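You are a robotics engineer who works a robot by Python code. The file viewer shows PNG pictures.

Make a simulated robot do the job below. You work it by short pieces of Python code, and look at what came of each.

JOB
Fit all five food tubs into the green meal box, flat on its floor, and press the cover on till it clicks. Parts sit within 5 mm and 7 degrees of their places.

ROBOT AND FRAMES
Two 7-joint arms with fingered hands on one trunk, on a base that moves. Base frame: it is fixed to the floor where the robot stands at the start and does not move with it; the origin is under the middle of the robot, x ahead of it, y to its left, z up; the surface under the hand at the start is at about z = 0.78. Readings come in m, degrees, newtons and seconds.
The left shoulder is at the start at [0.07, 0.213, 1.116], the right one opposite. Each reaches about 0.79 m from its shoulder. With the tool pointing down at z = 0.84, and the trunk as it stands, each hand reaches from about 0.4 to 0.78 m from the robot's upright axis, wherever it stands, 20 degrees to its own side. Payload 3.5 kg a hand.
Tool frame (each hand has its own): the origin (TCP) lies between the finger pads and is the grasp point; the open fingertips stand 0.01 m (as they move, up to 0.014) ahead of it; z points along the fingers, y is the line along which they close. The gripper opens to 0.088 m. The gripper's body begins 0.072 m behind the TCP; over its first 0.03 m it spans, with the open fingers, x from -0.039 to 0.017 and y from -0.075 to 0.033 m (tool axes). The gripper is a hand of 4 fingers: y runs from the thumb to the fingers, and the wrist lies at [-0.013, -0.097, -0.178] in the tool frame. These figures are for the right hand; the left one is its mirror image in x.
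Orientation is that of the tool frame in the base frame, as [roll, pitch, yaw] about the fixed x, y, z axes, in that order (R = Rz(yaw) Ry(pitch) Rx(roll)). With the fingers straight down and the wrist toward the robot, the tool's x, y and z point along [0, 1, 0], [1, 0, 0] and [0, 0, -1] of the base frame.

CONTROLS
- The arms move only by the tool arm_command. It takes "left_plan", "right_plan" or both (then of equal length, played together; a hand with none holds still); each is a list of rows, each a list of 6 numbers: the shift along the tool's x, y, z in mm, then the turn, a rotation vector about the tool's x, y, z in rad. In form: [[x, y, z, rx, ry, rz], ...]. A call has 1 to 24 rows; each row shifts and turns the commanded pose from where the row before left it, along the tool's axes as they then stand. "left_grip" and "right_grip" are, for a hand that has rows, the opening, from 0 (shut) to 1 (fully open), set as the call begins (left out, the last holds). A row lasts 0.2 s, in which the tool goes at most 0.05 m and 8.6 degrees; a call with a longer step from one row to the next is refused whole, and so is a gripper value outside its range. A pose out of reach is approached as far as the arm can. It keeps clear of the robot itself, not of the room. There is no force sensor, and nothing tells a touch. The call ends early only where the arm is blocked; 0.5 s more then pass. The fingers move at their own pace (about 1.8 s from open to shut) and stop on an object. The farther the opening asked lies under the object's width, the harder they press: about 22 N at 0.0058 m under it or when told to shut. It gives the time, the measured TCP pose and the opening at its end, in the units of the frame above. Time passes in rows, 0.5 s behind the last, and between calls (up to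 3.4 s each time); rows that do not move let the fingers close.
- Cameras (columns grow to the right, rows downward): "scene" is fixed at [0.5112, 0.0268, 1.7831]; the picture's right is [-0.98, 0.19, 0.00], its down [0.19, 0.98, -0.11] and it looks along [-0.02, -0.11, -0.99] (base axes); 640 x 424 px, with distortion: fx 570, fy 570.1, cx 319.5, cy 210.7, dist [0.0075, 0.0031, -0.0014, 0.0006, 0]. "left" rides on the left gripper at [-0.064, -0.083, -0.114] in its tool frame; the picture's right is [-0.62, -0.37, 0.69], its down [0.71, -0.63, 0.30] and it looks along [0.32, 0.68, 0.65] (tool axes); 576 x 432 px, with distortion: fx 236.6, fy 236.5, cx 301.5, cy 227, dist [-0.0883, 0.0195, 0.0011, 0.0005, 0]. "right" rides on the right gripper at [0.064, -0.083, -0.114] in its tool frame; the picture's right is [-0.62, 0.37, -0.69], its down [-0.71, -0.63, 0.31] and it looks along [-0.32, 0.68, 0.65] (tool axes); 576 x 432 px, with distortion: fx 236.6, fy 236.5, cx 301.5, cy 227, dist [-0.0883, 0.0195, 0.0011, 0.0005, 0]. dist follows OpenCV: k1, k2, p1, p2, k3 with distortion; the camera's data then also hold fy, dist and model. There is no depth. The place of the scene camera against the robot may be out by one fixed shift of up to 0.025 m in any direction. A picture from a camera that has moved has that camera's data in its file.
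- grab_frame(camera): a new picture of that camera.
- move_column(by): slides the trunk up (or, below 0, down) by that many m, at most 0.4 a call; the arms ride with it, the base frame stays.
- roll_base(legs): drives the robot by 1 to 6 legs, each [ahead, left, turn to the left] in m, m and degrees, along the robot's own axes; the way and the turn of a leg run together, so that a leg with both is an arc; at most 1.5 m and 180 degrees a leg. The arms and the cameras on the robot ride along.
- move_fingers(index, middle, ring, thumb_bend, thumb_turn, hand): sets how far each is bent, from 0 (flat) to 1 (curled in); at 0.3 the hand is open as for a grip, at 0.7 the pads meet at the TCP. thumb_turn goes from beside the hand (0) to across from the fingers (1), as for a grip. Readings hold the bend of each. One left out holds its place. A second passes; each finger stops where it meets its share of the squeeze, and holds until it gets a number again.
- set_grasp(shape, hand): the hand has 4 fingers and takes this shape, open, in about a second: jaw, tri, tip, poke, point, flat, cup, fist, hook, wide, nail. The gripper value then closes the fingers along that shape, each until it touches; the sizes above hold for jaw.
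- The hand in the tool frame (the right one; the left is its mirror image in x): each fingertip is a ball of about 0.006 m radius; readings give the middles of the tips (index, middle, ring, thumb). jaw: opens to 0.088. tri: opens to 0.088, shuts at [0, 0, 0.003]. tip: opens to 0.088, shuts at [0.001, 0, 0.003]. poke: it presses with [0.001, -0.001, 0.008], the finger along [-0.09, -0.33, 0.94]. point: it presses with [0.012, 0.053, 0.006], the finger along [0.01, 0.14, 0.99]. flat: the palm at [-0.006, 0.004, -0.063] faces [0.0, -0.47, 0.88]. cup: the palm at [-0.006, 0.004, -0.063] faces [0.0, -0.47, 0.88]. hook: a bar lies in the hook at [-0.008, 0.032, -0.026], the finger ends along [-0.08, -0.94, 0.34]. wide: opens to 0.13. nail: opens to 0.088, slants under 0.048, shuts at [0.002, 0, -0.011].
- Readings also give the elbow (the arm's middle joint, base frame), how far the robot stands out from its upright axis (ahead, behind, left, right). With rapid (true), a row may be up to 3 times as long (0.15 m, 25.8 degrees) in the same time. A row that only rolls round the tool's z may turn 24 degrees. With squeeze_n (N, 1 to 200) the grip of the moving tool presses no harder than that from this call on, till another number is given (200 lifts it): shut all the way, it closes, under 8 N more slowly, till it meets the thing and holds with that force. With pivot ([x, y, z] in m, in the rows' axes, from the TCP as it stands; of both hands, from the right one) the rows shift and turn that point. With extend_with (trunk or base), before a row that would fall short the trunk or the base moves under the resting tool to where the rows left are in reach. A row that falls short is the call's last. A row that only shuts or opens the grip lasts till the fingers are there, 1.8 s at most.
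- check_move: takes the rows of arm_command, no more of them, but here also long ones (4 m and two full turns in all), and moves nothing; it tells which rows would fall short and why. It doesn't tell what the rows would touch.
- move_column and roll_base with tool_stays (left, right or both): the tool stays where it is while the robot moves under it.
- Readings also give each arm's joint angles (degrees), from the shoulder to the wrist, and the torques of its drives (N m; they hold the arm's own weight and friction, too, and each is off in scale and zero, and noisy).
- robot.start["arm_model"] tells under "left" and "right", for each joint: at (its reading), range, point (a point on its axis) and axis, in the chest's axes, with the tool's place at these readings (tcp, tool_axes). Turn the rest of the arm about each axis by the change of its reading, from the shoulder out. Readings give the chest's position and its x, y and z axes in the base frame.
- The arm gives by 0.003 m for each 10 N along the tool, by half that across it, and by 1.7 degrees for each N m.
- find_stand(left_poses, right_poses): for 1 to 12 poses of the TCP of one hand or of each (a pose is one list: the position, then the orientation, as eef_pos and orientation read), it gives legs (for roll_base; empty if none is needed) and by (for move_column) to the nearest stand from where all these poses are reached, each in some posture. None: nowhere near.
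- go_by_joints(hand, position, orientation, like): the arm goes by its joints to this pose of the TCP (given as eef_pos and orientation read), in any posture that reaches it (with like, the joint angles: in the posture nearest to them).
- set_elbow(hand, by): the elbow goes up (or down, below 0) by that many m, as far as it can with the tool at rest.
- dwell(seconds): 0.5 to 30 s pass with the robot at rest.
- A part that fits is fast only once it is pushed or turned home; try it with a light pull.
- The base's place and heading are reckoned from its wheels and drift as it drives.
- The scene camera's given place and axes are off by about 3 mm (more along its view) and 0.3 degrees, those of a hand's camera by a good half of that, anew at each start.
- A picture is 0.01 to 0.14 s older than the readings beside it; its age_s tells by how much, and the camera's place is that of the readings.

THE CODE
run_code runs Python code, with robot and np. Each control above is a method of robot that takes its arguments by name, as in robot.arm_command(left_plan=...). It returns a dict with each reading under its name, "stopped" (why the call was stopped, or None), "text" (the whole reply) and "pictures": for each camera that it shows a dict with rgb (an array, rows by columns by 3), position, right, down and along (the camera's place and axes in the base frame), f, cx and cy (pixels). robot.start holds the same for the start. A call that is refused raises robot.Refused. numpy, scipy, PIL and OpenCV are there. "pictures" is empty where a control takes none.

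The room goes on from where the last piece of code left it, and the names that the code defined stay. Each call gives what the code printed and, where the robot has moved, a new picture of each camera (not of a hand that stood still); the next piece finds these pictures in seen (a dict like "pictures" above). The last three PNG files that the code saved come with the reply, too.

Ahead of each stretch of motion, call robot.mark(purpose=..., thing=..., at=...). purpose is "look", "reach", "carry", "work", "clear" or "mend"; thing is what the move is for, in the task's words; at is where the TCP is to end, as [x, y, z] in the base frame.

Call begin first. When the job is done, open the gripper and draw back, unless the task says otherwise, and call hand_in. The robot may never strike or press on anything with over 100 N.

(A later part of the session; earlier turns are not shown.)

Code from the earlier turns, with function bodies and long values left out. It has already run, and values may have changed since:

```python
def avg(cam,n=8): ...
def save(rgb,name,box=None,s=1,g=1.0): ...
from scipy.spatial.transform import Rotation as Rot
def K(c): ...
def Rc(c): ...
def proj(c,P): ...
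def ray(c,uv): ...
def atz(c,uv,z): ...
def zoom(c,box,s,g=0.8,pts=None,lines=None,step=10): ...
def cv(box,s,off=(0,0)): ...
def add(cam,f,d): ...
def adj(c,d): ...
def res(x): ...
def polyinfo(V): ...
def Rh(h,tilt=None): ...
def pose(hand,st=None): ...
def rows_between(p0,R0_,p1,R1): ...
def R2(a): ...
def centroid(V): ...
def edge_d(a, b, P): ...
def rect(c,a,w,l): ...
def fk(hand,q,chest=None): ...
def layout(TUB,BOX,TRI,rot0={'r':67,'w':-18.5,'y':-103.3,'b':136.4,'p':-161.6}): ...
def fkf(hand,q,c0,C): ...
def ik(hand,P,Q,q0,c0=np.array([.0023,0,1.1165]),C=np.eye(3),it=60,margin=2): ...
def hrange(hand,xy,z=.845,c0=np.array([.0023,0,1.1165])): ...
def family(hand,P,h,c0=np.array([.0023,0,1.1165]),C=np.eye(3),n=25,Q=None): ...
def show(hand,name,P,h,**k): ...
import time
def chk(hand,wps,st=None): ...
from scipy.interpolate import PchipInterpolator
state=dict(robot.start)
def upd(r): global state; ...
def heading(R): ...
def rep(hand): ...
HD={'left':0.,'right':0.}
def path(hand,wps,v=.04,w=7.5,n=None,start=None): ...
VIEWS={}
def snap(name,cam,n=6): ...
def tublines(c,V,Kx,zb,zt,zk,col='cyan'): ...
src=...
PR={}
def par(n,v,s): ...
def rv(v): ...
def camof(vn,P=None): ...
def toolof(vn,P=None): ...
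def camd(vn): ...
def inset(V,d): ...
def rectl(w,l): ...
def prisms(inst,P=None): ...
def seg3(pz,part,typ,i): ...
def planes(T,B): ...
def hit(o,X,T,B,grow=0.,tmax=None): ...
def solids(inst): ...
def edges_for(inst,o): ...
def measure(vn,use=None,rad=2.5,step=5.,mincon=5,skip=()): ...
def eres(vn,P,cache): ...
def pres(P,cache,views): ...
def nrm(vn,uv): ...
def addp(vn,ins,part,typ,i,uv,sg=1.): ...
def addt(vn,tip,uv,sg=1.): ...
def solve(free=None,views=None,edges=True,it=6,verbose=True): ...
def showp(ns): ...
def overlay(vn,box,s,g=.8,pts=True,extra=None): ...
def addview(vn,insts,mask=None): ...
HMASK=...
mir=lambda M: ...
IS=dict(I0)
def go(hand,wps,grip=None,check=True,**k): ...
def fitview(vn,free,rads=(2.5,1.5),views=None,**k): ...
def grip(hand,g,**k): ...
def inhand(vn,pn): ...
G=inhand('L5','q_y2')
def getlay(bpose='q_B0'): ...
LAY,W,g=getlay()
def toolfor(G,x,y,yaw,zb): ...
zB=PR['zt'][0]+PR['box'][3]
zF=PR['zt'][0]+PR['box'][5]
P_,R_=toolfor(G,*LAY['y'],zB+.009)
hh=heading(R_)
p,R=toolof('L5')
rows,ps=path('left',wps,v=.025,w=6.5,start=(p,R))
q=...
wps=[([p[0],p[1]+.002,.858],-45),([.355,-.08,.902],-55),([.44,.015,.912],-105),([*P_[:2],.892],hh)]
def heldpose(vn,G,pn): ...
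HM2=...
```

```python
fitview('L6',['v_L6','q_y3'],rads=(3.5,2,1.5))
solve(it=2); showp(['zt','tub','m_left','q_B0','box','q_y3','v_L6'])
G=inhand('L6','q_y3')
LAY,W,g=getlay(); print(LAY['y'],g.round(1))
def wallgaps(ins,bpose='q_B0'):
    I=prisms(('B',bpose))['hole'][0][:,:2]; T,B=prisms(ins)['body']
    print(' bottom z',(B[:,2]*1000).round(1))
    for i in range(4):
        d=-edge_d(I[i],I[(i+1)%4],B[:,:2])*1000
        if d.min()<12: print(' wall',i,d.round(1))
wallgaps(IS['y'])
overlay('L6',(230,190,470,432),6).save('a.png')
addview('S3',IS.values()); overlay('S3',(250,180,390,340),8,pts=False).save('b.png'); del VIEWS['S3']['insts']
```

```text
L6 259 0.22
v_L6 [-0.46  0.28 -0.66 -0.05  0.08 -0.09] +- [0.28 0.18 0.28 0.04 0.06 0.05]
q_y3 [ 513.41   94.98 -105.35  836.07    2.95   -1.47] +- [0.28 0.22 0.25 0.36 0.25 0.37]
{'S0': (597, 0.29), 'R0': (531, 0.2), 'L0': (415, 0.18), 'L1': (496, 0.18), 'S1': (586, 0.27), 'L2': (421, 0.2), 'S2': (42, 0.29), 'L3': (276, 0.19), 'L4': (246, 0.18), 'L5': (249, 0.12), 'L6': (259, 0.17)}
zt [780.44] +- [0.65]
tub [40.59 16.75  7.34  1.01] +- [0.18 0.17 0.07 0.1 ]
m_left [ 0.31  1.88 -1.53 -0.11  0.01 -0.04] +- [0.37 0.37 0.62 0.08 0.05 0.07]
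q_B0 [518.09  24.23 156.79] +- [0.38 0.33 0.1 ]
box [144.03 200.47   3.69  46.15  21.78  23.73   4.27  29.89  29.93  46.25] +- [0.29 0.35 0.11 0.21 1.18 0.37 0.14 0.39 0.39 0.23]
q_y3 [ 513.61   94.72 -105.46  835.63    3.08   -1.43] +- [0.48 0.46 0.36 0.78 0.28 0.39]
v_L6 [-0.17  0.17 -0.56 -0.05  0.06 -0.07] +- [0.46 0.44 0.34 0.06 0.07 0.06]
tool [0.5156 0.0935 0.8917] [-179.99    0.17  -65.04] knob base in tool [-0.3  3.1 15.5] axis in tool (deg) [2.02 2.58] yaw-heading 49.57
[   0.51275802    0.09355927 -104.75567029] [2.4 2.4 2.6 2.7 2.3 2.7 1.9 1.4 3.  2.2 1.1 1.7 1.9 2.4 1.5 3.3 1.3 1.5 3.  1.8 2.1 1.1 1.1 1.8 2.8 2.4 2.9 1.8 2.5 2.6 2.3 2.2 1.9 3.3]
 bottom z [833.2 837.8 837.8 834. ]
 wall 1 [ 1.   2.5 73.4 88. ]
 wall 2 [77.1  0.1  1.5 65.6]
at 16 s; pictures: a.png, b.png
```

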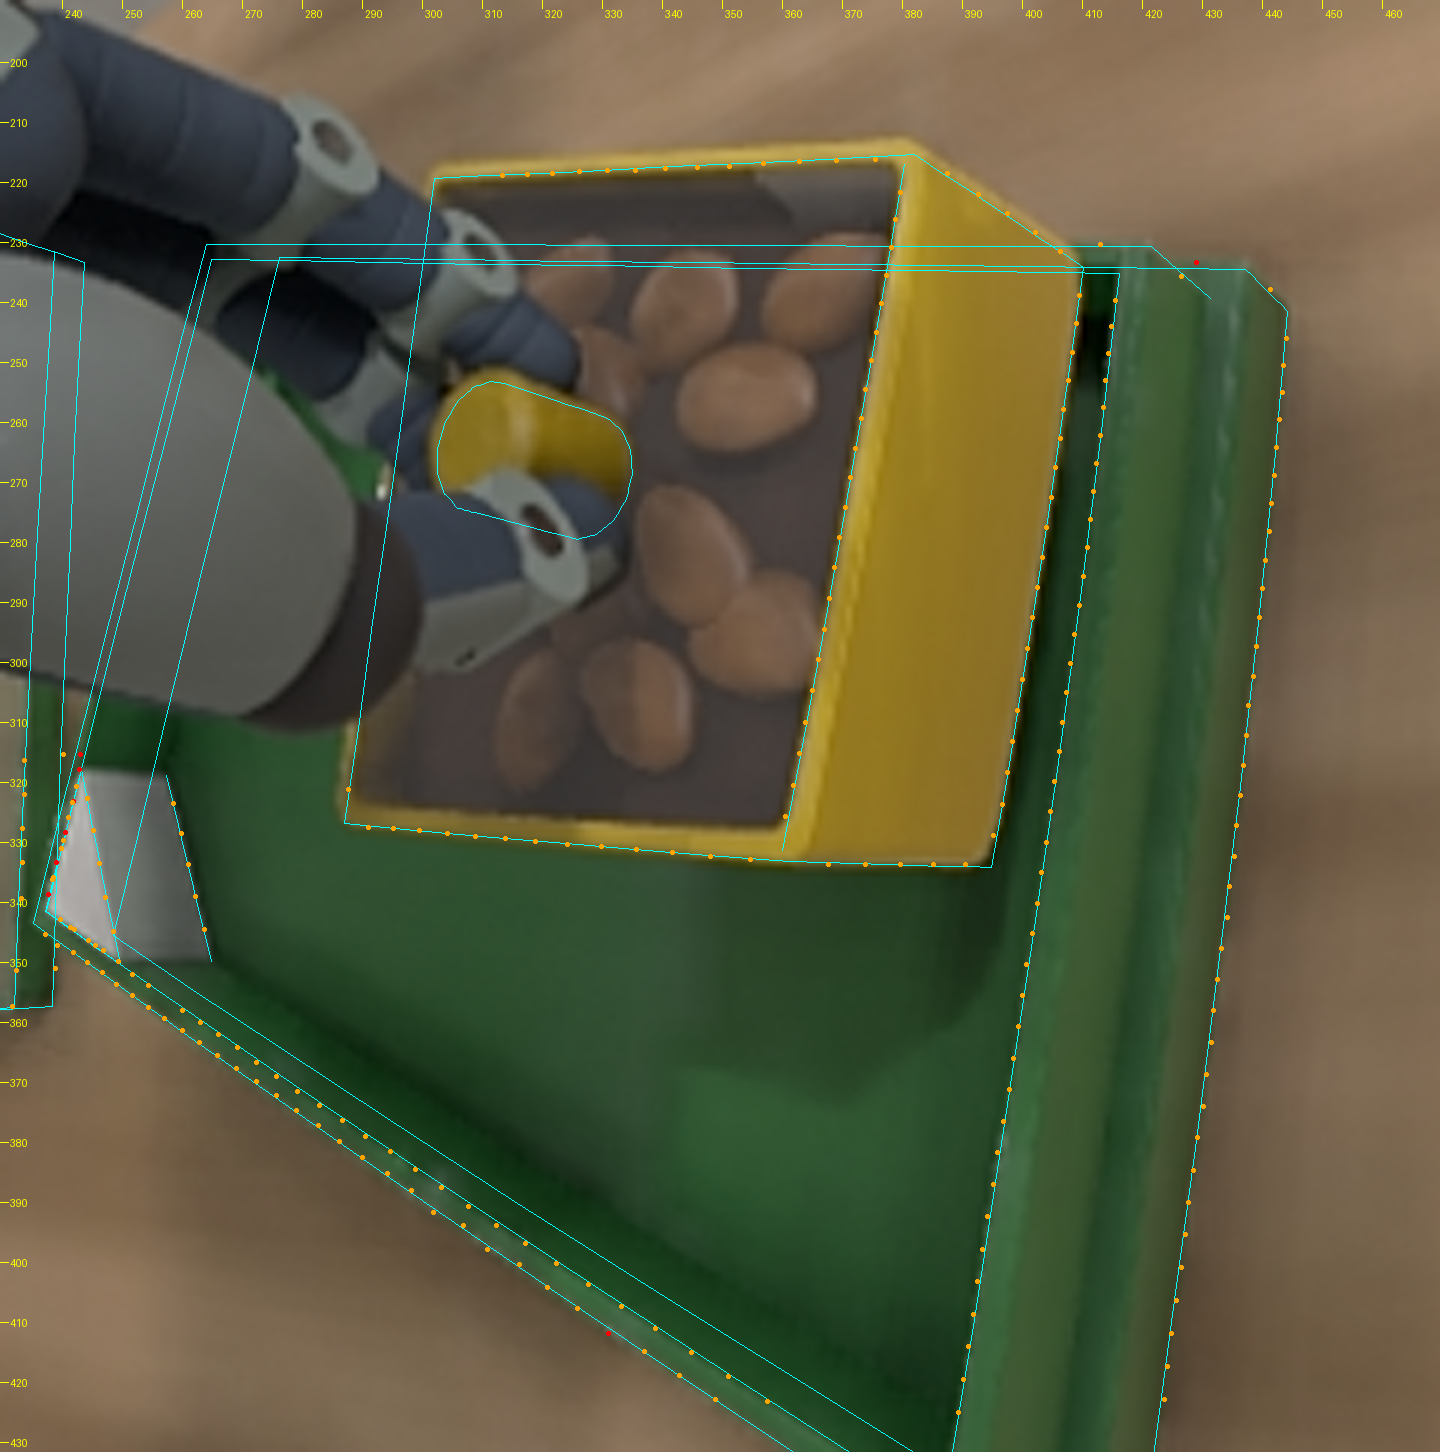

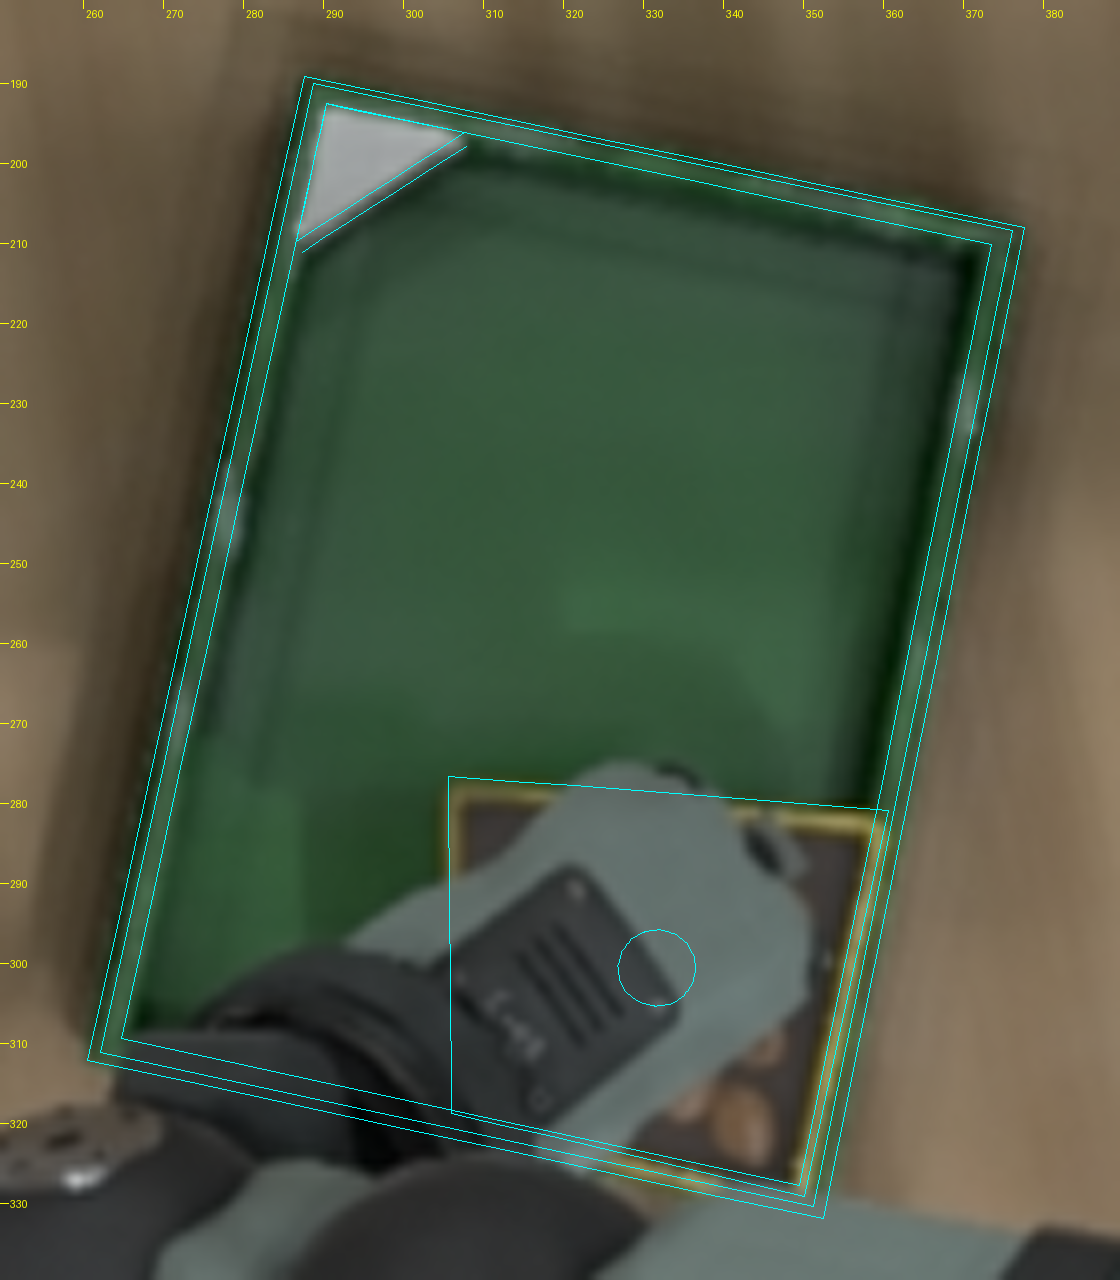

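```python
TC={'y':[.5,.5,-1],'r':[1,-1.3,0],'b':[-1,0,1],'p':[.3,-1.1,.8],'w':[0,0,1],'B':[-1,1,0]}
s2=src[src.index('def measure'):src.index('def eres')]
s2=s2.replace("g=np.linalg.norm(gaussian_filter1d(pf,1.6,axis=0,order=1),axis=1)*4",
"""gv=gaussian_filter1d(pf,1.6,axis=0,order=1)*4
                if ins[0] in 'yrbpw' or (ins[0]=='B' and e[0] in('wall','base')):
                    cen=np.r_[pz[e[0]][0],pz[e[0]][1]].mean(0); xi=x+(cen-x)*.02
                    sgn=np.sign((proj(c,xi)[0]-u)@n)*(-1 if e[0]=='hole' else 1)
                    tc=np.array(TC[ins[0]],float); gt=sgn*gv@tc/np.linalg.norm(tc)
                    g=np.linalg.norm(gv,axis=1); good=gt>0.2*g
                else: g=np.linalg.norm(gv,axis=1); good=g>0""").replace("and g[i]>mincon]","and g[i]>mincon and good[i]]")
s2=s2.replace("EOBS[vn]=dict(","if V['cam']=='scene': sig=sig*1.8\n    EOBS[vn]=dict(")
exec(s2)
heldpose('L6',inhand('L5','q_y2'),'q_y3')
fitview('L6',['v_L6','q_y3'],rads=(4,2.5,1.5))
t0=time.time()
for v in('S0','S1','R0','L0','L1','L2','L3','L4','L5'): measure(v,rad=1.8)
measure('S2',use='y',rad=1.8)
solve(it=2); measure('L6',rad=1.5); solve(it=1); print(time.time()-t0)
showp(['zt','tub','m_left','q_B0','box','q_y3','v_L6'])
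G=inhand('L6','q_y3'); LAY,W,g=getlay(); print(LAY['y'],g.round(1)); wallgaps(IS['y'])
overlay('L6',(230,190,470,432),6).save('a.png')
addview('S3',IS.values()); overlay('S3',(250,180,390,340),8,pts=False).save('b.png'); del VIEWS['S3']['insts']
```

```text
tool [ 0.3375 -0.104   0.8338] [-179.79   -0.16   45.07] knob base in tool [-0.6  1.6 12.1] axis in tool (deg) [-0.45 -0.25] yaw-heading 50.14
L6 246 0.16
v_L6 [-0.19  0.14 -0.67 -0.05  0.04 -0.07] +- [0.29 0.2  0.31 0.05 0.07 0.05]
q_y3 [ 513.57   95.94 -105.52  838.87    2.52   -1.06] +- [0.27 0.23 0.24 0.36 0.24 0.35]
{'S0': (548, 0.28), 'R0': (496, 0.22), 'L0': (391, 0.18), 'L1': (467, 0.19), 'S1': (541, 0.26), 'L2': (374, 0.22), 'S2': (32, 0.44), 'L3': (270, 0.19), 'L4': (237, 0.21), 'L5': (238, 0.15), 'L6': (246, 0.16)}
{'S0': (548, 0.28), 'R0': (496, 0.22), 'L0': (391, 0.18), 'L1': (467, 0.19), 'S1': (541, 0.26), 'L2': (374, 0.22), 'S2': (32, 0.44), 'L3': (270, 0.19), 'L4': (237, 0.21), 'L5': (238, 0.15), 'L6': (248, 0.16)}
31.262019872665405
zt [780.65] +- [0.66]
tub [40.33 16.49  7.45  1.08] +- [0.2  0.2  0.08 0.11]
m_left [ 0.25  1.97 -1.37 -0.11 -0.02 -0.01] +- [0.37 0.38 0.63 0.08 0.05 0.07]
q_B0 [518.07  24.23 156.75] +- [0.39 0.34 0.1 ]
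box [144.12 200.31   3.73  45.86  22.88  23.35   4.38  29.79  29.93  45.84] +- [0.29 0.35 0.12 0.23 1.05 0.38 0.17 0.39 0.39 0.25]
q_y3 [ 513.66   95.84 -105.49  839.12    2.63   -1.04] +- [0.48 0.46 0.36 0.78 0.27 0.38]
v_L6 [-0.13  0.11 -0.63 -0.05  0.04 -0.08] +- [0.46 0.44 0.35 0.06 0.08 0.06]
tool [0.5156 0.0934 0.8916] [-179.97    0.16  -65.04] knob base in tool [-1.6  2.2 12.2] axis in tool (deg) [1.8  2.02] yaw-heading 49.55
[   0.5126385     0.09324369 -104.71640322] [1.9 1.6 2.4 2.  1.8 2.2 2.1 1.3 1.5 1.8 1.2 1.7 2.1 2.4 1.  2.6 1.6 0.9 1.4 2.  2.1 1.3 1.1 1.6 1.6 2.3 2.5 1.  2.2 2.3 1.5 1.9 1.5 3. ]
 bottom z [837.2 841.  840.9 837.6]
 wall 1 [ 0.5  2.2 72.9 87.4]
 wall 2 [76.3 -1.1  0.1 64.5]
at 16 s; pictures: a.png, b.png
```

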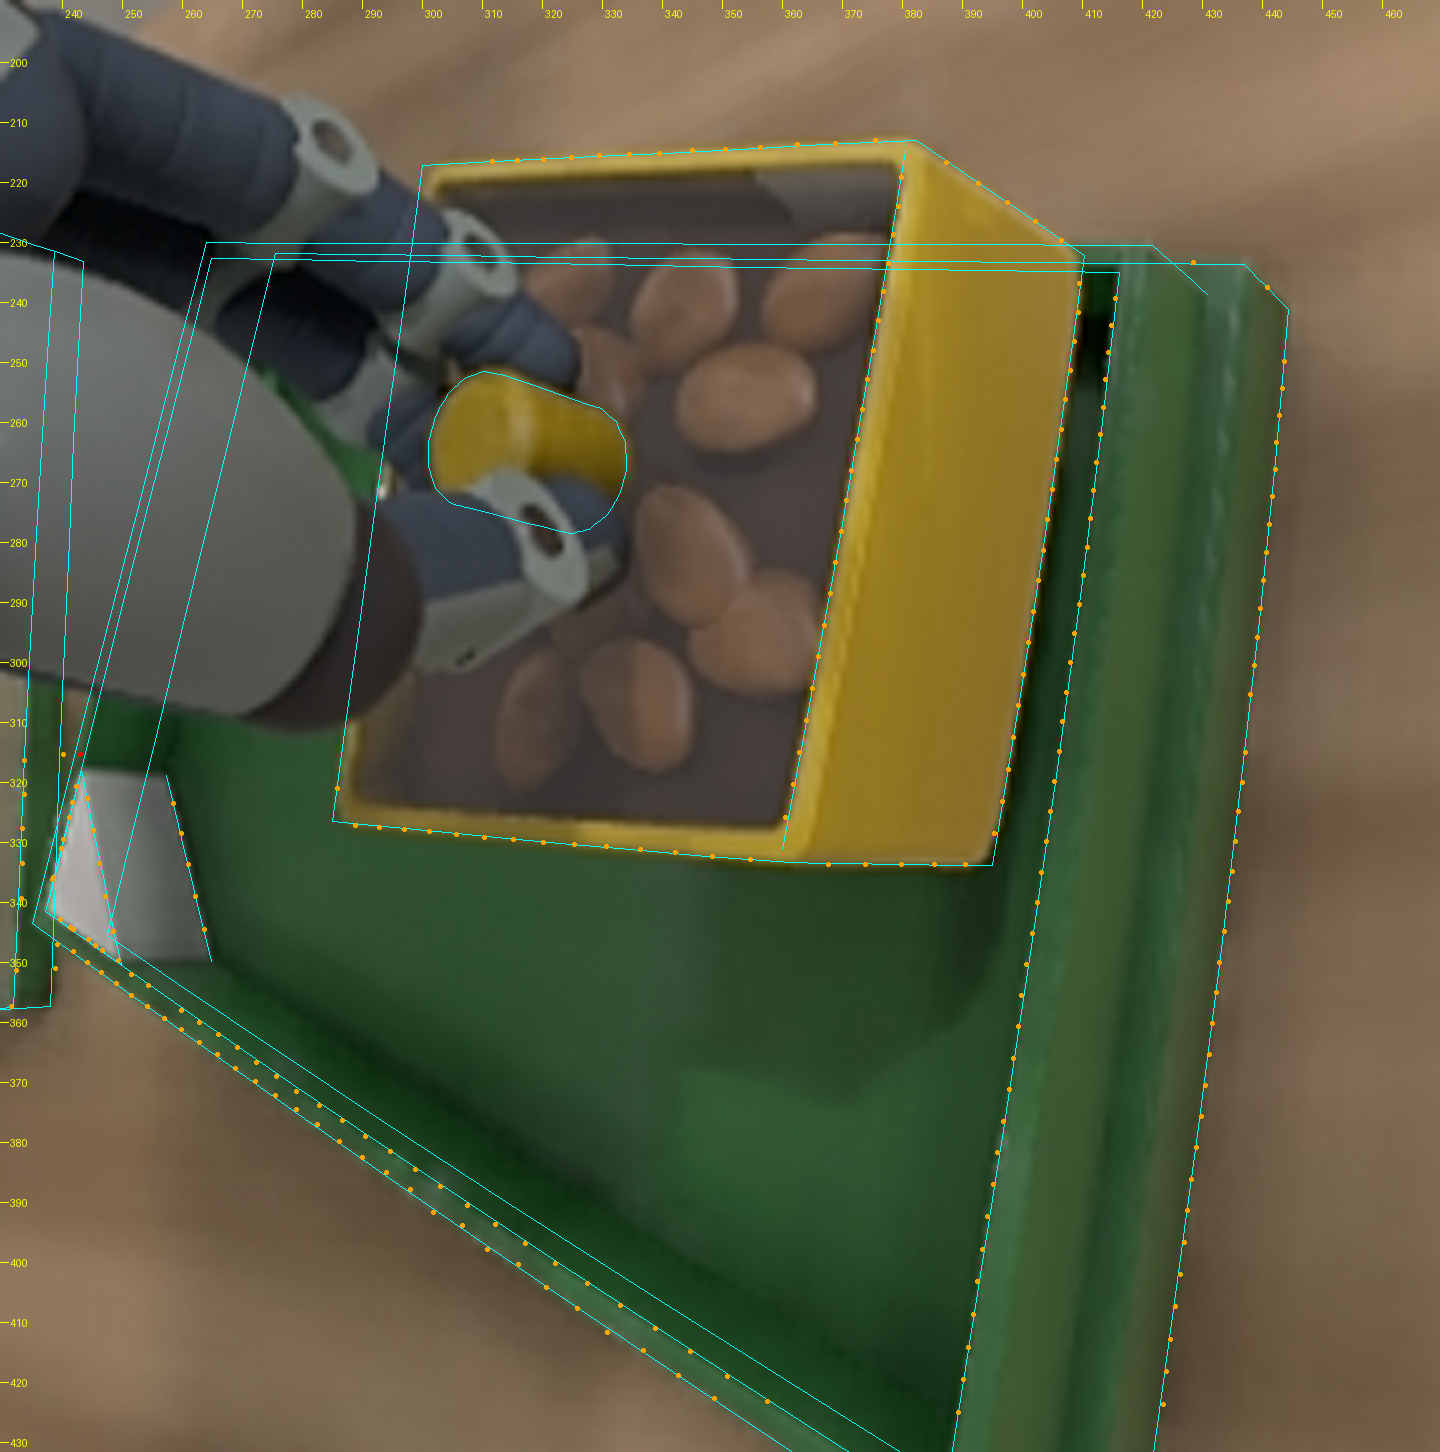

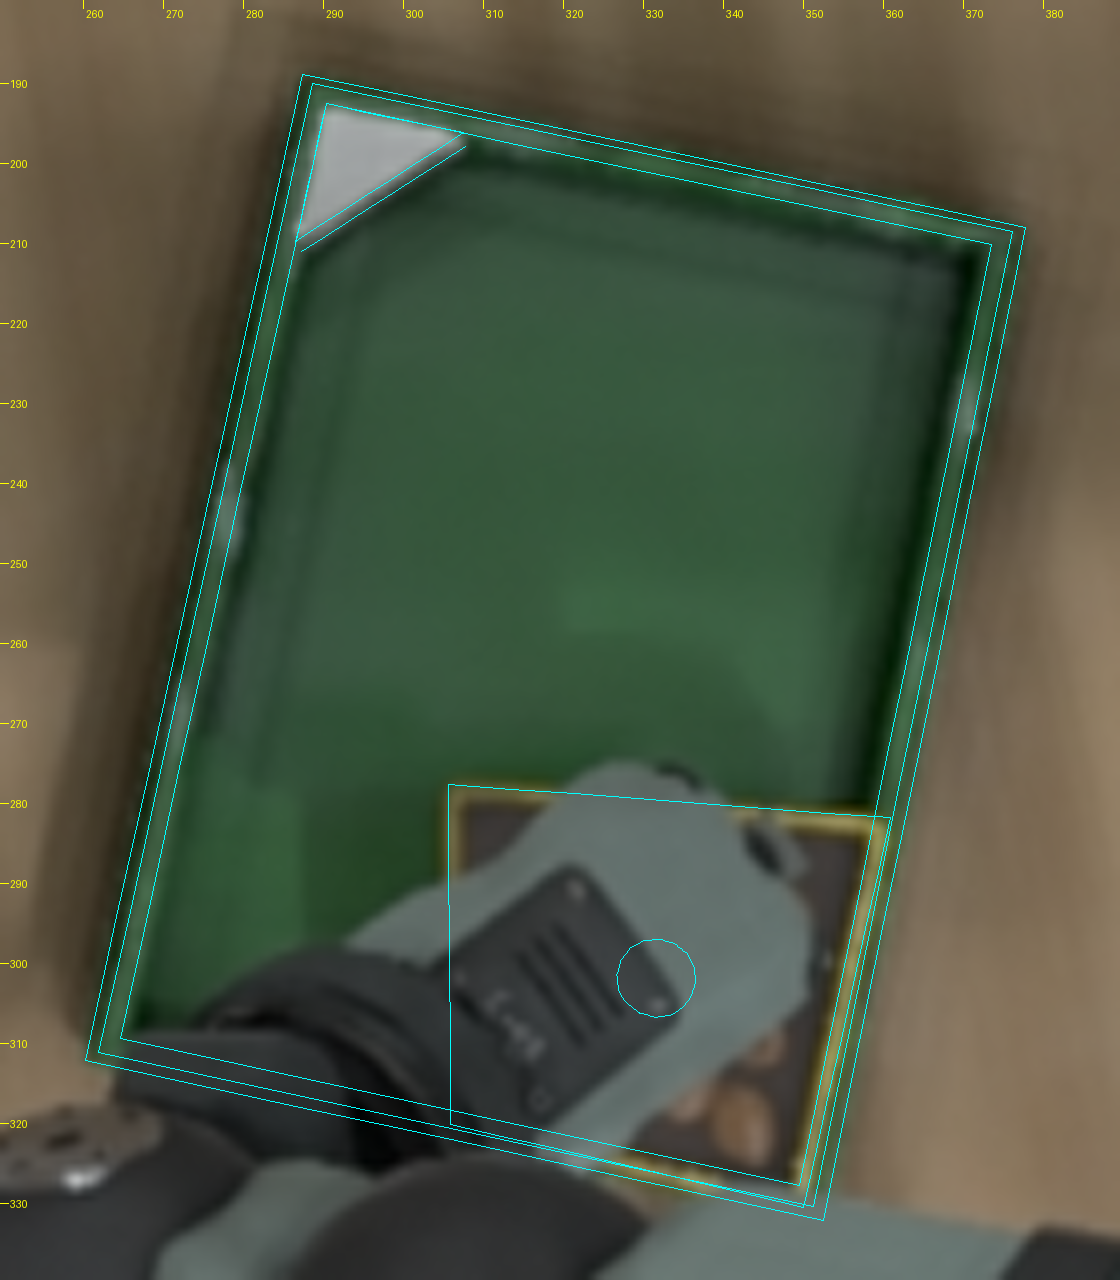

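```python
def decomp(R,href):
    h=heading(R); h+=360*round((href-h)/360)
    for _ in range(3):
        t=Rot.from_matrix(R@Rh(h).T).as_rotvec(); h+=np.degrees(t[2])
    return h,np.degrees(Rot.from_matrix(R@Rh(h).T).as_rotvec()[:2])
def comp(y): return rv(np.radians([y[4],y[5],0]))@Rh(y[3])
def path(hand,wps,v=.04,w=7.5,n=None,start=None):
    p,R=start if start is not None else pose(hand)
    h0,t0=decomp(R,HD[hand]); X=[np.r_[p,h0,t0]]
    for P,h in wps:
        if np.isscalar(h): X.append(np.r_[P,h,0,0])
        else: hh,tt=decomp(h,X[-1][3]); X.append(np.r_[P,hh,tt])
    X=np.array(X,float)
    cost=lambda d:np.maximum(np.linalg.norm(d[:,:3],axis=1)/v,np.linalg.norm(d[:,3:],axis=1)/w)
    s=np.r_[0,np.cumsum(cost(np.diff(X,axis=0))+1e-6)]
    f=PchipInterpolator(s,X) if len(X)>2 else (lambda u:X[0]+np.outer(u/s[-1],X[1]-X[0]))
    u=np.linspace(0,s[-1],400); cc=np.r_[0,np.cumsum(cost(np.diff(f(u),axis=0))+1e-9)]
    if n is None: n=max(1,int(np.ceil(cc[-1]+(1.5 if cc[-1]>1.5 else 0))))
    wt=np.ones(n)
    if n>=4: wt[0]=.5; wt[-1]=.3; wt[-2]=.7
    tt=np.cumsum(wt)/wt.sum(); Y=f(np.interp(tt*cc[-1],cc,u)); rows=[]
    for y in Y:
        Q=comp(y); rows.append([float(a) for a in rows_between(p,R,y[:3],Q)]); p,R=y[:3],Q
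    return rows,Y
CMD={}
def go(hand,wps,grip=None,check=True,**k):
    extra={a:k.pop(a) for a in('squeeze_n',) if a in k}
    rows,ps=path(hand,wps,**k)
    assert len(rows)<=24,len(rows)
    if check:
        t=robot.check_move(**{hand+'_plan':rows})['text']
        if not t.startswith('every row is in reach'): print('NOT MOVED',t); return None
        if len(t.split('\n'))>2: print(t)
    a={hand+'_plan':rows,**extra}
    if grip is not None: a[hand+'_grip']=grip
    t0=state['time']; r=upd(robot.arm_command(**a)); HD[hand]=ps[-1][3]; CMD[hand]=(ps[-1][:3],comp(ps[-1]))
    print('rows',len(rows),'took',round(state['time']-t0,1),'aim',ps[-1].round(4)); rep(hand)
    for l in r['text'].split('\n'):
        if not l.startswith(('time','left_','right_','trunk','robot x','chest')): print('  >',l)
    return r
zB=PR['zt'][0]+PR['box'][3]; zF=PR['zt'][0]+PR['box'][5]
Bm=R2(PR['q_B0'][2]); bu,bv=Bm[:,0],Bm[:,1]   # box axes: bu from corner0 to 1, bv toward wall 0
OUT={'r':-bu+bv,'w':bu+bv,'y':bu-bv,'b':-bu-bv,'p':0*bu}
x,y,a=LAY['y']; a-=0.0; c=np.array([x,y])
wps=[toolfor(G,*(c-.003*OUT['y']),a,zB+.003),toolfor(G,*(c-.003*OUT['y']),a,zB-.006),toolfor(G,*(c+.0004*OUT['y']),a,zF+.004)]
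robot.mark(purpose='carry',thing='yellow food tub',at=list(wps[-1][0]))
go('left',wps,v=.006,w=2,start=toolof('L6'))
def heldview(vn,cam,G,t,pn,mask,rads=(3,2,1.5)):
    snap(vn,cam); addview(vn,[],mask); heldpose(vn,G,pn); IS[t]=(t,pn); addview(vn,IS.values(),mask)
    fitview(vn,['v_'+vn,pn],rads=rads); G2=inhand(vn,pn); wallgaps(IS[t]); return G2
G=heldview('L7','left',G,'y','q_y4',HM2)
overlay('L7',(230,190,470,432),6).save('a.png')
```

```text
rows 8 took 2.5 aim [   0.5153    0.0938    0.8605 -154.2757   -2.4907    1.0463]
left t 18.9 [0.5156, 0.0931, 0.8588] [178.1, -2.1, -64.2] w 0.005 elbow [0.3578, 0.2142, 1.1784] q [107.1, 2.5, 25.6, 55.3, 7.3, -84.8, -149.2] chest [0.004, -0.0005, 1.1144]
  tips [[-0.0072, 0.0111, 0.0032], [0.0072, 0.0072, 0.0036], [0.0215, -0.003, -0.0547], [-0.0005, -0.0095, 0.0029]] bend [0.66, 0.69, 1.0, 0.68, 1.0]
  > left joints allow a turn about the tool's z of: [70.0, -250.0]
  > stands out: [0.66, 0.265, 0.28, 0.295]
L7 221 0.17
v_L7 [ 0.6   1.15 -0.33 -0.02 -0.03  0.  ] +- [0.26 0.16 0.24 0.05 0.07 0.05]
q_y4 [ 512.6    93.65 -103.69  807.66   -0.16    0.19] +- [0.35 0.3  0.25 0.32 0.31 0.5 ]
tool [0.5154 0.0942 0.8601] [178.07  -2.11 -64.12] knob base in tool [-1.2  2.2 12.2] axis in tool (deg) [2.05 1.69] yaw-heading 50.49
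 bottom z [807.9 807.6 807.5 807.7]
 wall 1 [ 1.7  0.9 71.7 88.2]
 wall 2 [80.   2.5  1.5 65.5]
at 19 s; pictures: scene, left, a.png
```

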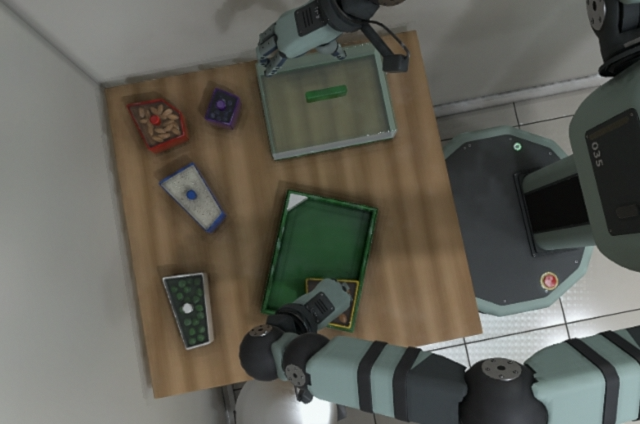

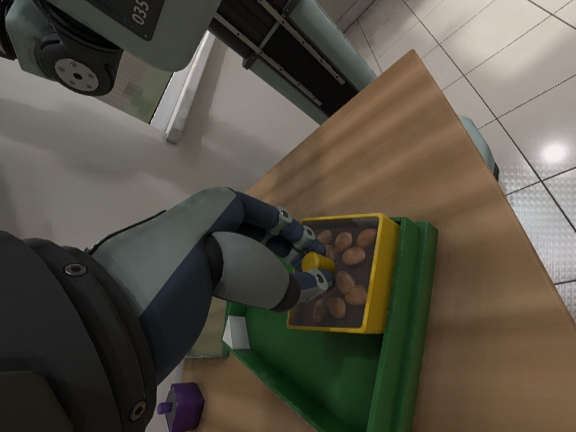

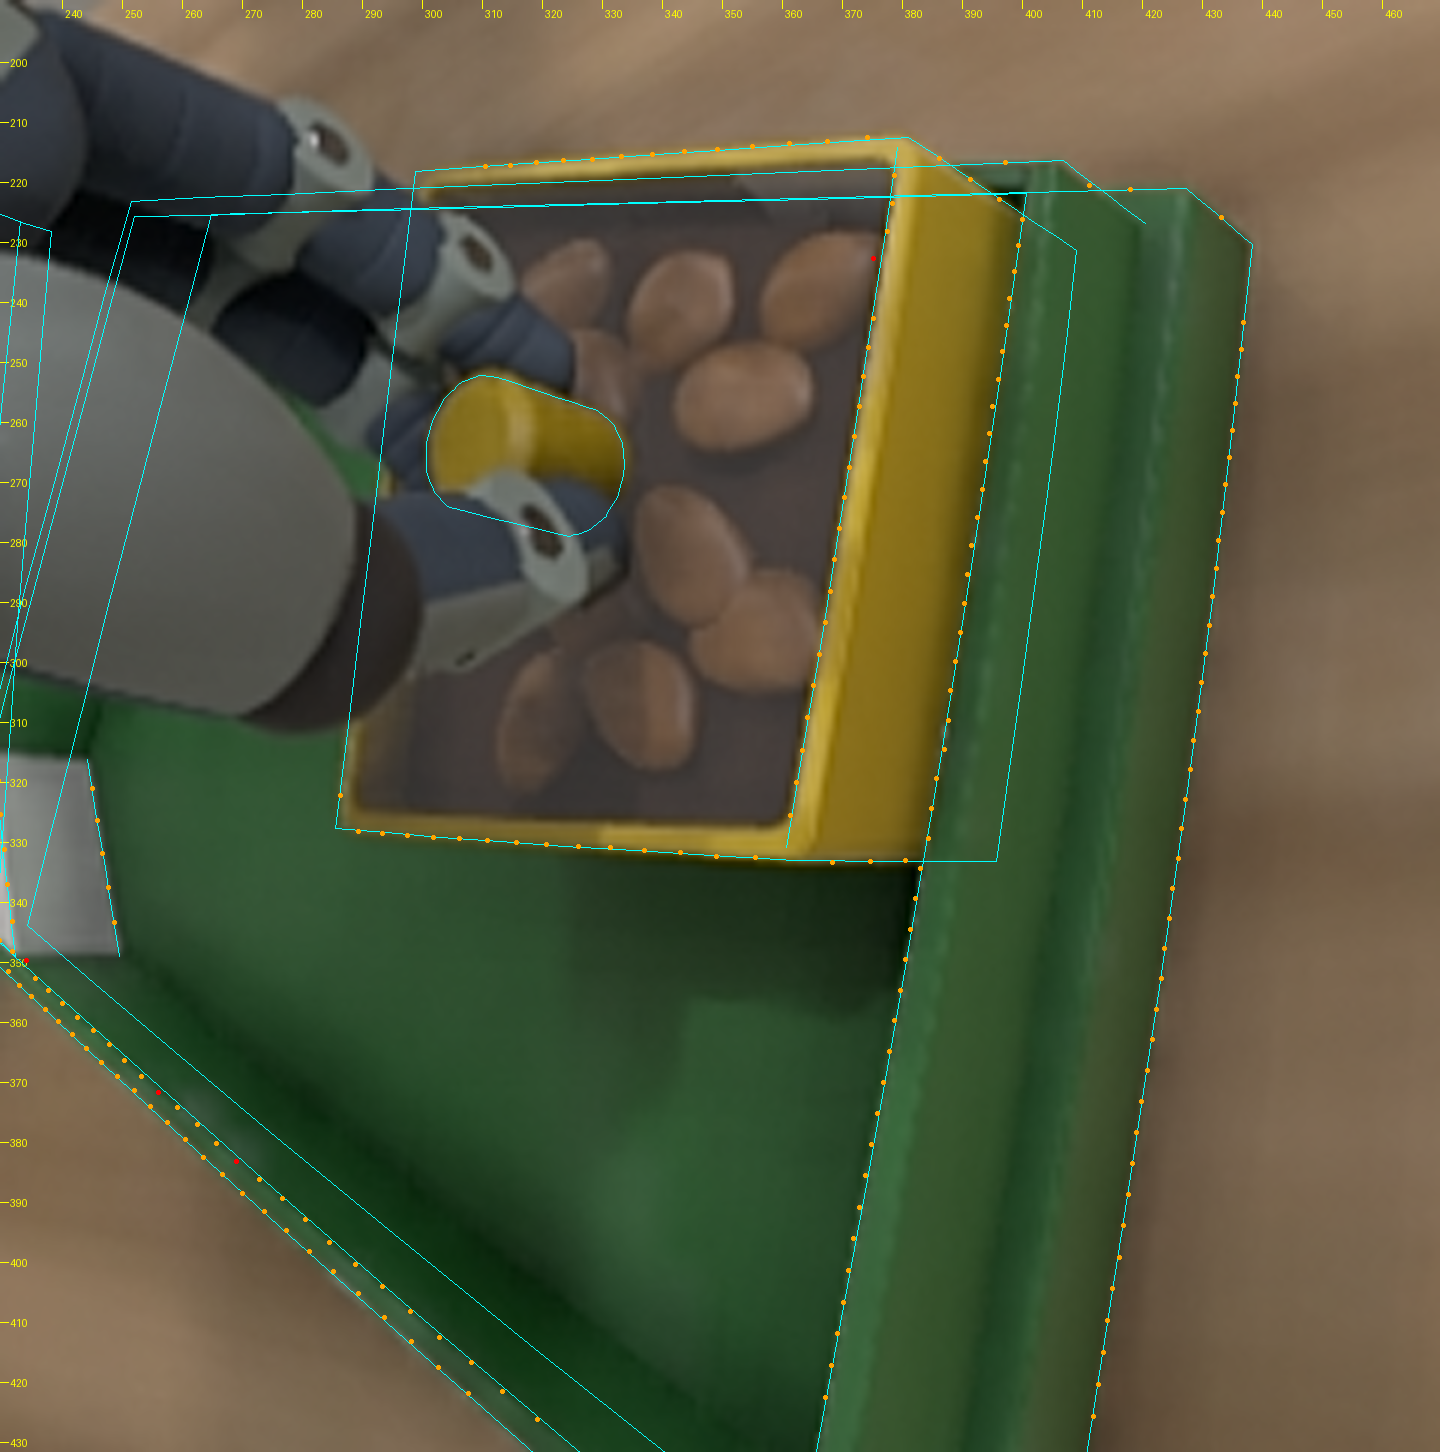

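```python
q=PR['q_y4']; wp=toolfor(G,*(q[:2]+.0006*(-bv)),-104.4,zF-.0007)
robot.mark(purpose='carry',thing='yellow food tub',at=list(wp[0]))
go('left',[wp],n=2,start=toolof('L7'))
G=heldview('L8','left',G,'y','q_y5',HM2,rads=(2,1.5))
robot.mark(purpose='clear',thing='yellow food tub',at=list(wp[0]))
grip('left',.36)
G=heldview('L9','left',G,'y','q_y6',HMASK,rads=(3,2,1.5))
overlay('L9',(230,190,470,432),6).save('a.png')
```

```text
rows 2 took 0.9 aim [   0.5155    0.0946    0.8557 -154.8649   -2.57      0.6572]
left t 19.8 [0.5151, 0.0935, 0.858] [178.2, -2.1, -64.6] w 0.0047 elbow [0.3612, 0.2125, 1.1723] q [106.6, 2.2, 25.2, 54.8, 6.9, -85.0, -149.4] chest [0.0035, -0.0006, 1.1144]
  tips [[-0.0076, 0.0114, 0.0043], [0.0072, 0.0072, 0.0036], [0.0215, -0.003, -0.0547], [-0.0005, -0.0095, 0.0029]] bend [0.66, 0.68, 1.0, 0.68, 1.0]
  > left joints allow a turn about the tool's z of: [70.0, -250.0]
  > stands out: [0.66, 0.265, 0.279, 0.295]
L8 210 0.18
v_L8 [ 0.34  0.39 -0.27 -0.01 -0.02  0.02] +- [0.26 0.16 0.24 0.05 0.07 0.06]
q_y5 [ 512.13   94.04 -104.64  805.32   -0.18    0.1 ] +- [0.41 0.36 0.25 0.32 0.34 0.57]
tool [0.5149 0.0941 0.8576] [178.11  -2.14 -64.57] knob base in tool [-1.7  2.1 12. ] axis in tool (deg) [2.03 1.73] yaw-heading 50.0
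 bottom z [805.5 805.2 805.2 805.4]
 wall 1 [ 0.4  0.9 71.7 87.2]
 wall 2 [79.2  1.7  1.8 66.1]
left t 21.5 [0.5156, 0.0937, 0.8577] [178.3, -2.1, -64.6] w 0.0317 elbow [0.3608, 0.2133, 1.1777] q [106.6, 2.2, 25.2, 54.8, 6.9, -84.9, -149.4] chest [0.0035, -0.0005, 1.1144]
  tips [[-0.007, 0.0221, 0.0032], [0.0067, 0.0217, 0.0025], [0.0206, -0.0062, -0.0466], [-0.0003, -0.0242, 0.0026]] bend [0.56, 0.55, 0.95, 0.56, 1.0]
L9 185 0.17
v_L9 [ 0.39  0.4  -0.48 -0.04 -0.03 -0.01] +- [0.26 0.18 0.24 0.05 0.07 0.06]
q_y6 [ 511.94   93.75 -104.76  805.32   -0.39   -0.18] +- [0.58 0.56 0.52 0.64 0.79 0.66]
tool [0.5154 0.0943 0.8572] [178.22  -2.15 -64.58] knob base in tool [-1.7  3.  11.6] axis in tool (deg) [1.73 1.78] yaw-heading 49.88
 bottom z [805.3 804.9 805.3 805.7]
 wall 1 [ 0.3  0.9 71.7 87. ]
 wall 2 [79.5  1.9  2.2 66.5]
at 21 s; pictures: scene, left, a.png
```

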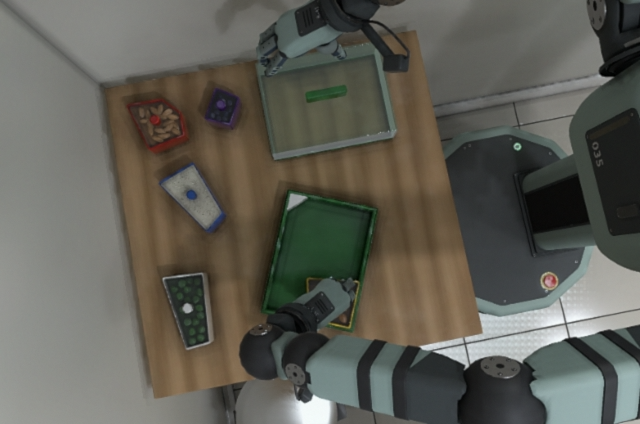

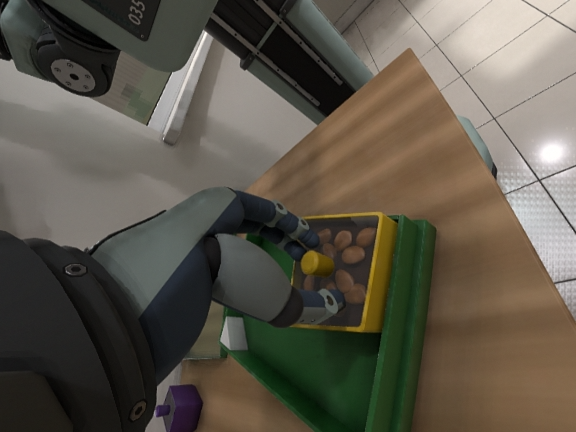

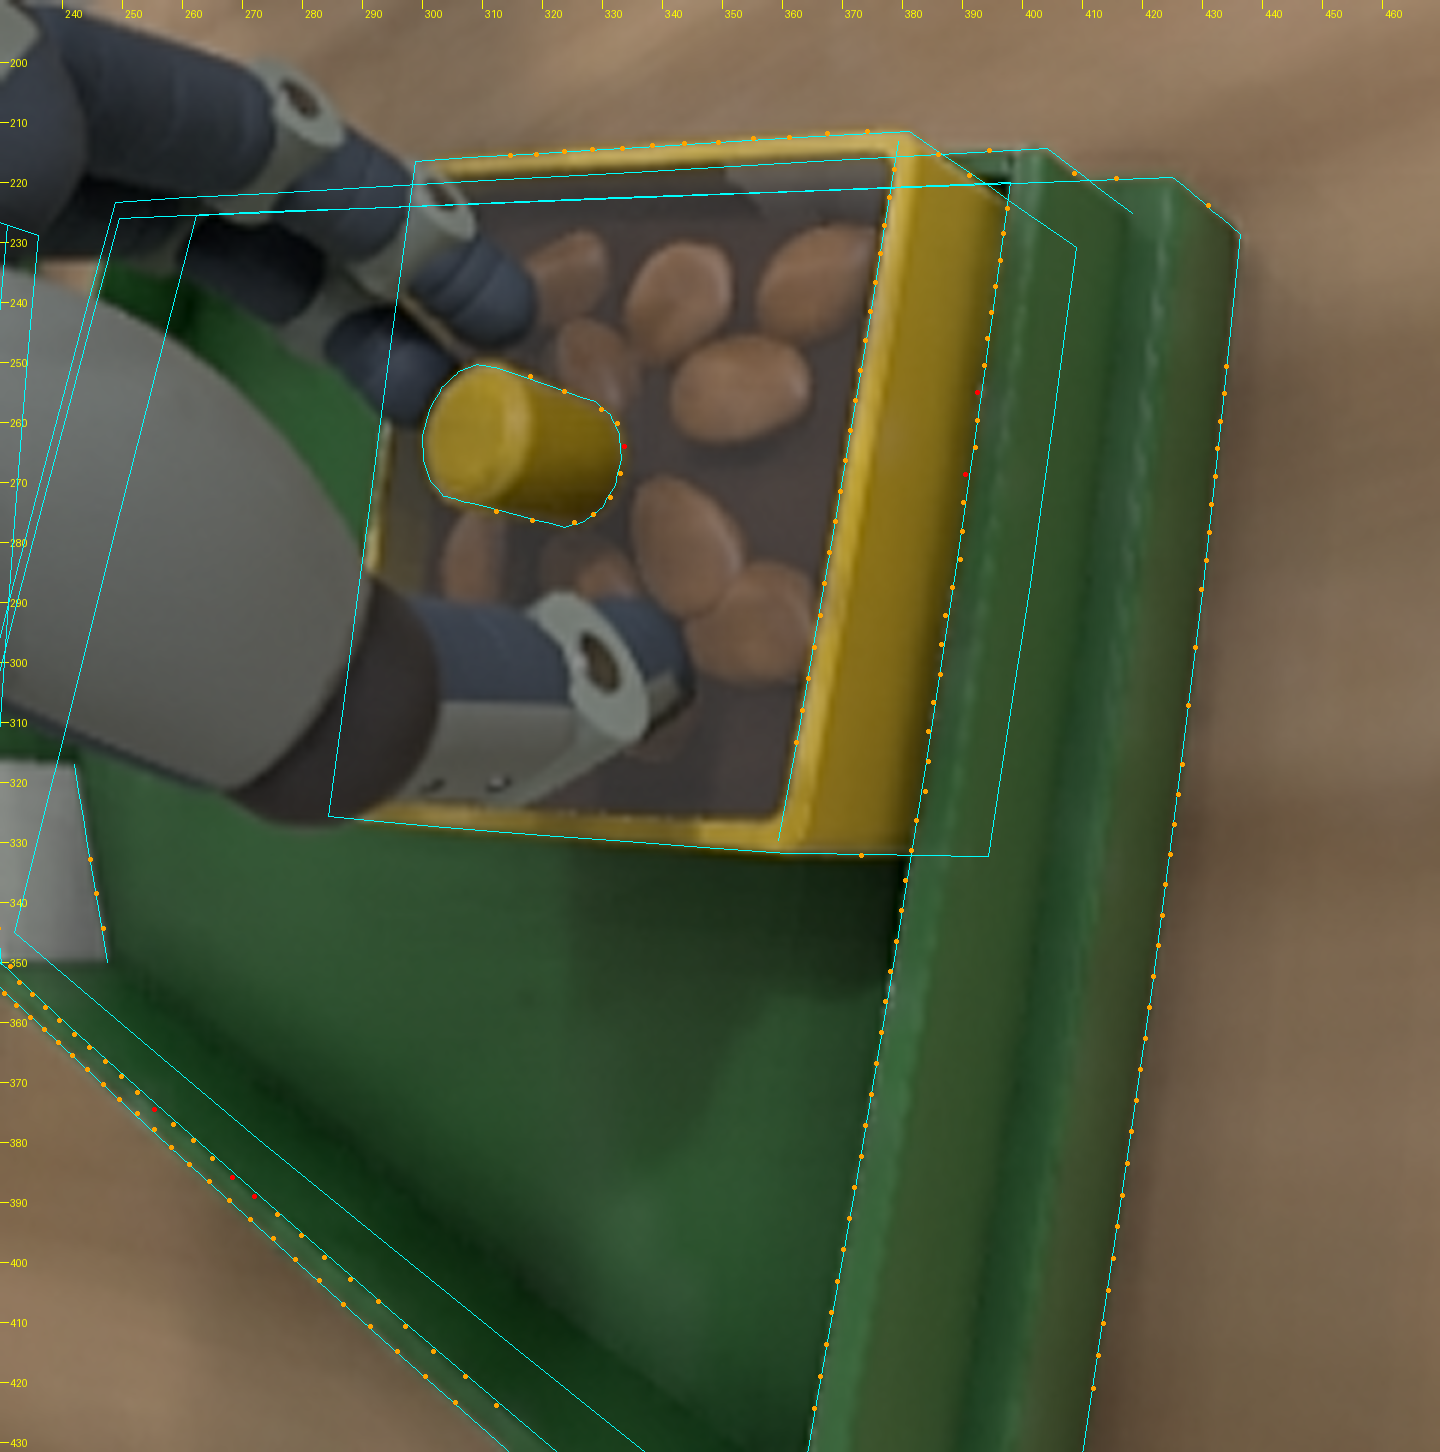

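```python
par('q_y_in',PR['q_y6'][:3],[.01,.01,10]); IS['y']=('y','q_y_in')
print('legs',atz(camd('L2'),[(452,359),(466,368),(553,257),(533,250)],0).round(3))
for z in(.05,.15,.25): print('base',z,atz(camd('L2'),[(479,372),(479,425),(512,325),(570,303)],z).round(3).tolist())
for dx in(0,.04):
 for dz in(-.05,-.08,-.11,-.14):
  c0=np.array([.004+dx,0,1.1145+dz]); s=''
  for hand,t,h in(('left','w',-10),('left','w',0),('right','r',-15),('right','b',-45),('right','p',-80)):
    q0=[90,0,0,40,0,-40,0] if t in 'wr' else [95,-10,-10,40,10,-50,50]
    q,ok=ik(hand,np.r_[PR['q_%s0'%t][:2],.8335],Rh(h),q0,c0,it=200,margin=0.5); s+=f' {t}{h}:{ok},{q[3]:.0f}'
  print(dx,dz,s)
print(robot.find_stand(left_poses=[[.747,.0605,.8335,180,0,80]],right_poses=[[.748,-.263,.8335,180,0,75],[.708,-.124,.8335,180,0,45]])['text'])
print(chk('left',[([.515,.094,.92],-154),([.6,.08,.93],-80),([.747,.0605,.90],-8),([.747,.0605,.8335],-8)]))
```

```text
legs [[ 0.337  0.141  0.   ]
 [ 0.293  0.134  0.   ]
 [ 0.285 -0.288  0.   ]
 [ 0.333 -0.285  0.   ]]
base 0.05 [[0.261, 0.107, 0.05], [0.19, 0.223, 0.05], [0.267, -0.059, 0.05], [0.202, -0.186, 0.05]]
base 0.15 [[0.257, 0.085, 0.15], [0.194, 0.189, 0.15], [0.263, -0.062, 0.15], [0.205, -0.174, 0.15]]
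base 0.25 [[0.254, 0.064, 0.25], [0.199, 0.155, 0.25], [0.259, -0.064, 0.25], [0.208, -0.163, 0.25]]
0 -0.05  w-10:False,6 w0:False,6 r-15:True,28 b-45:True,27 p-80:True,57
0 -0.08  w-10:False,5 w0:False,5 r-15:True,31 b-45:True,30 p-80:True,59
0 -0.11  w-10:False,6 w0:False,5 r-15:True,31 b-45:True,30 p-80:True,59
0 -0.14  w-10:False,5 w0:False,4 r-15:True,30 b-45:True,31 p-80:True,58
0.04 -0.05  w-10:True,49 w0:True,48 r-15:True,57 b-45:True,54 p-80:True,74
0.04 -0.08  w-10:True,50 w0:True,49 r-15:True,58 b-45:True,55 p-80:True,75
0.04 -0.11  w-10:True,50 w0:True,50 r-15:True,58 b-45:True,55 p-80:True,76
0.04 -0.14  w-10:True,50 w0:True,49 r-15:True,58 b-45:True,55 p-80:True,75
legs: [[0.075, -0.075, 0.0]]
by: 0.0
left hand would fall short: row 3, 4 (row 3: the arm is stretched; short by 0.005 m and 3.0 degrees; no clear posture reaches the last pose from here; it does with the base 0.1 m ahead and 0.0 to the left; it does with the tool turned by [-4.0, -30.0, 0.0] degrees about the base axes; with extend_with the robot looks for a place from which the rows are in reach)
at 21 s; pictures: scene
```

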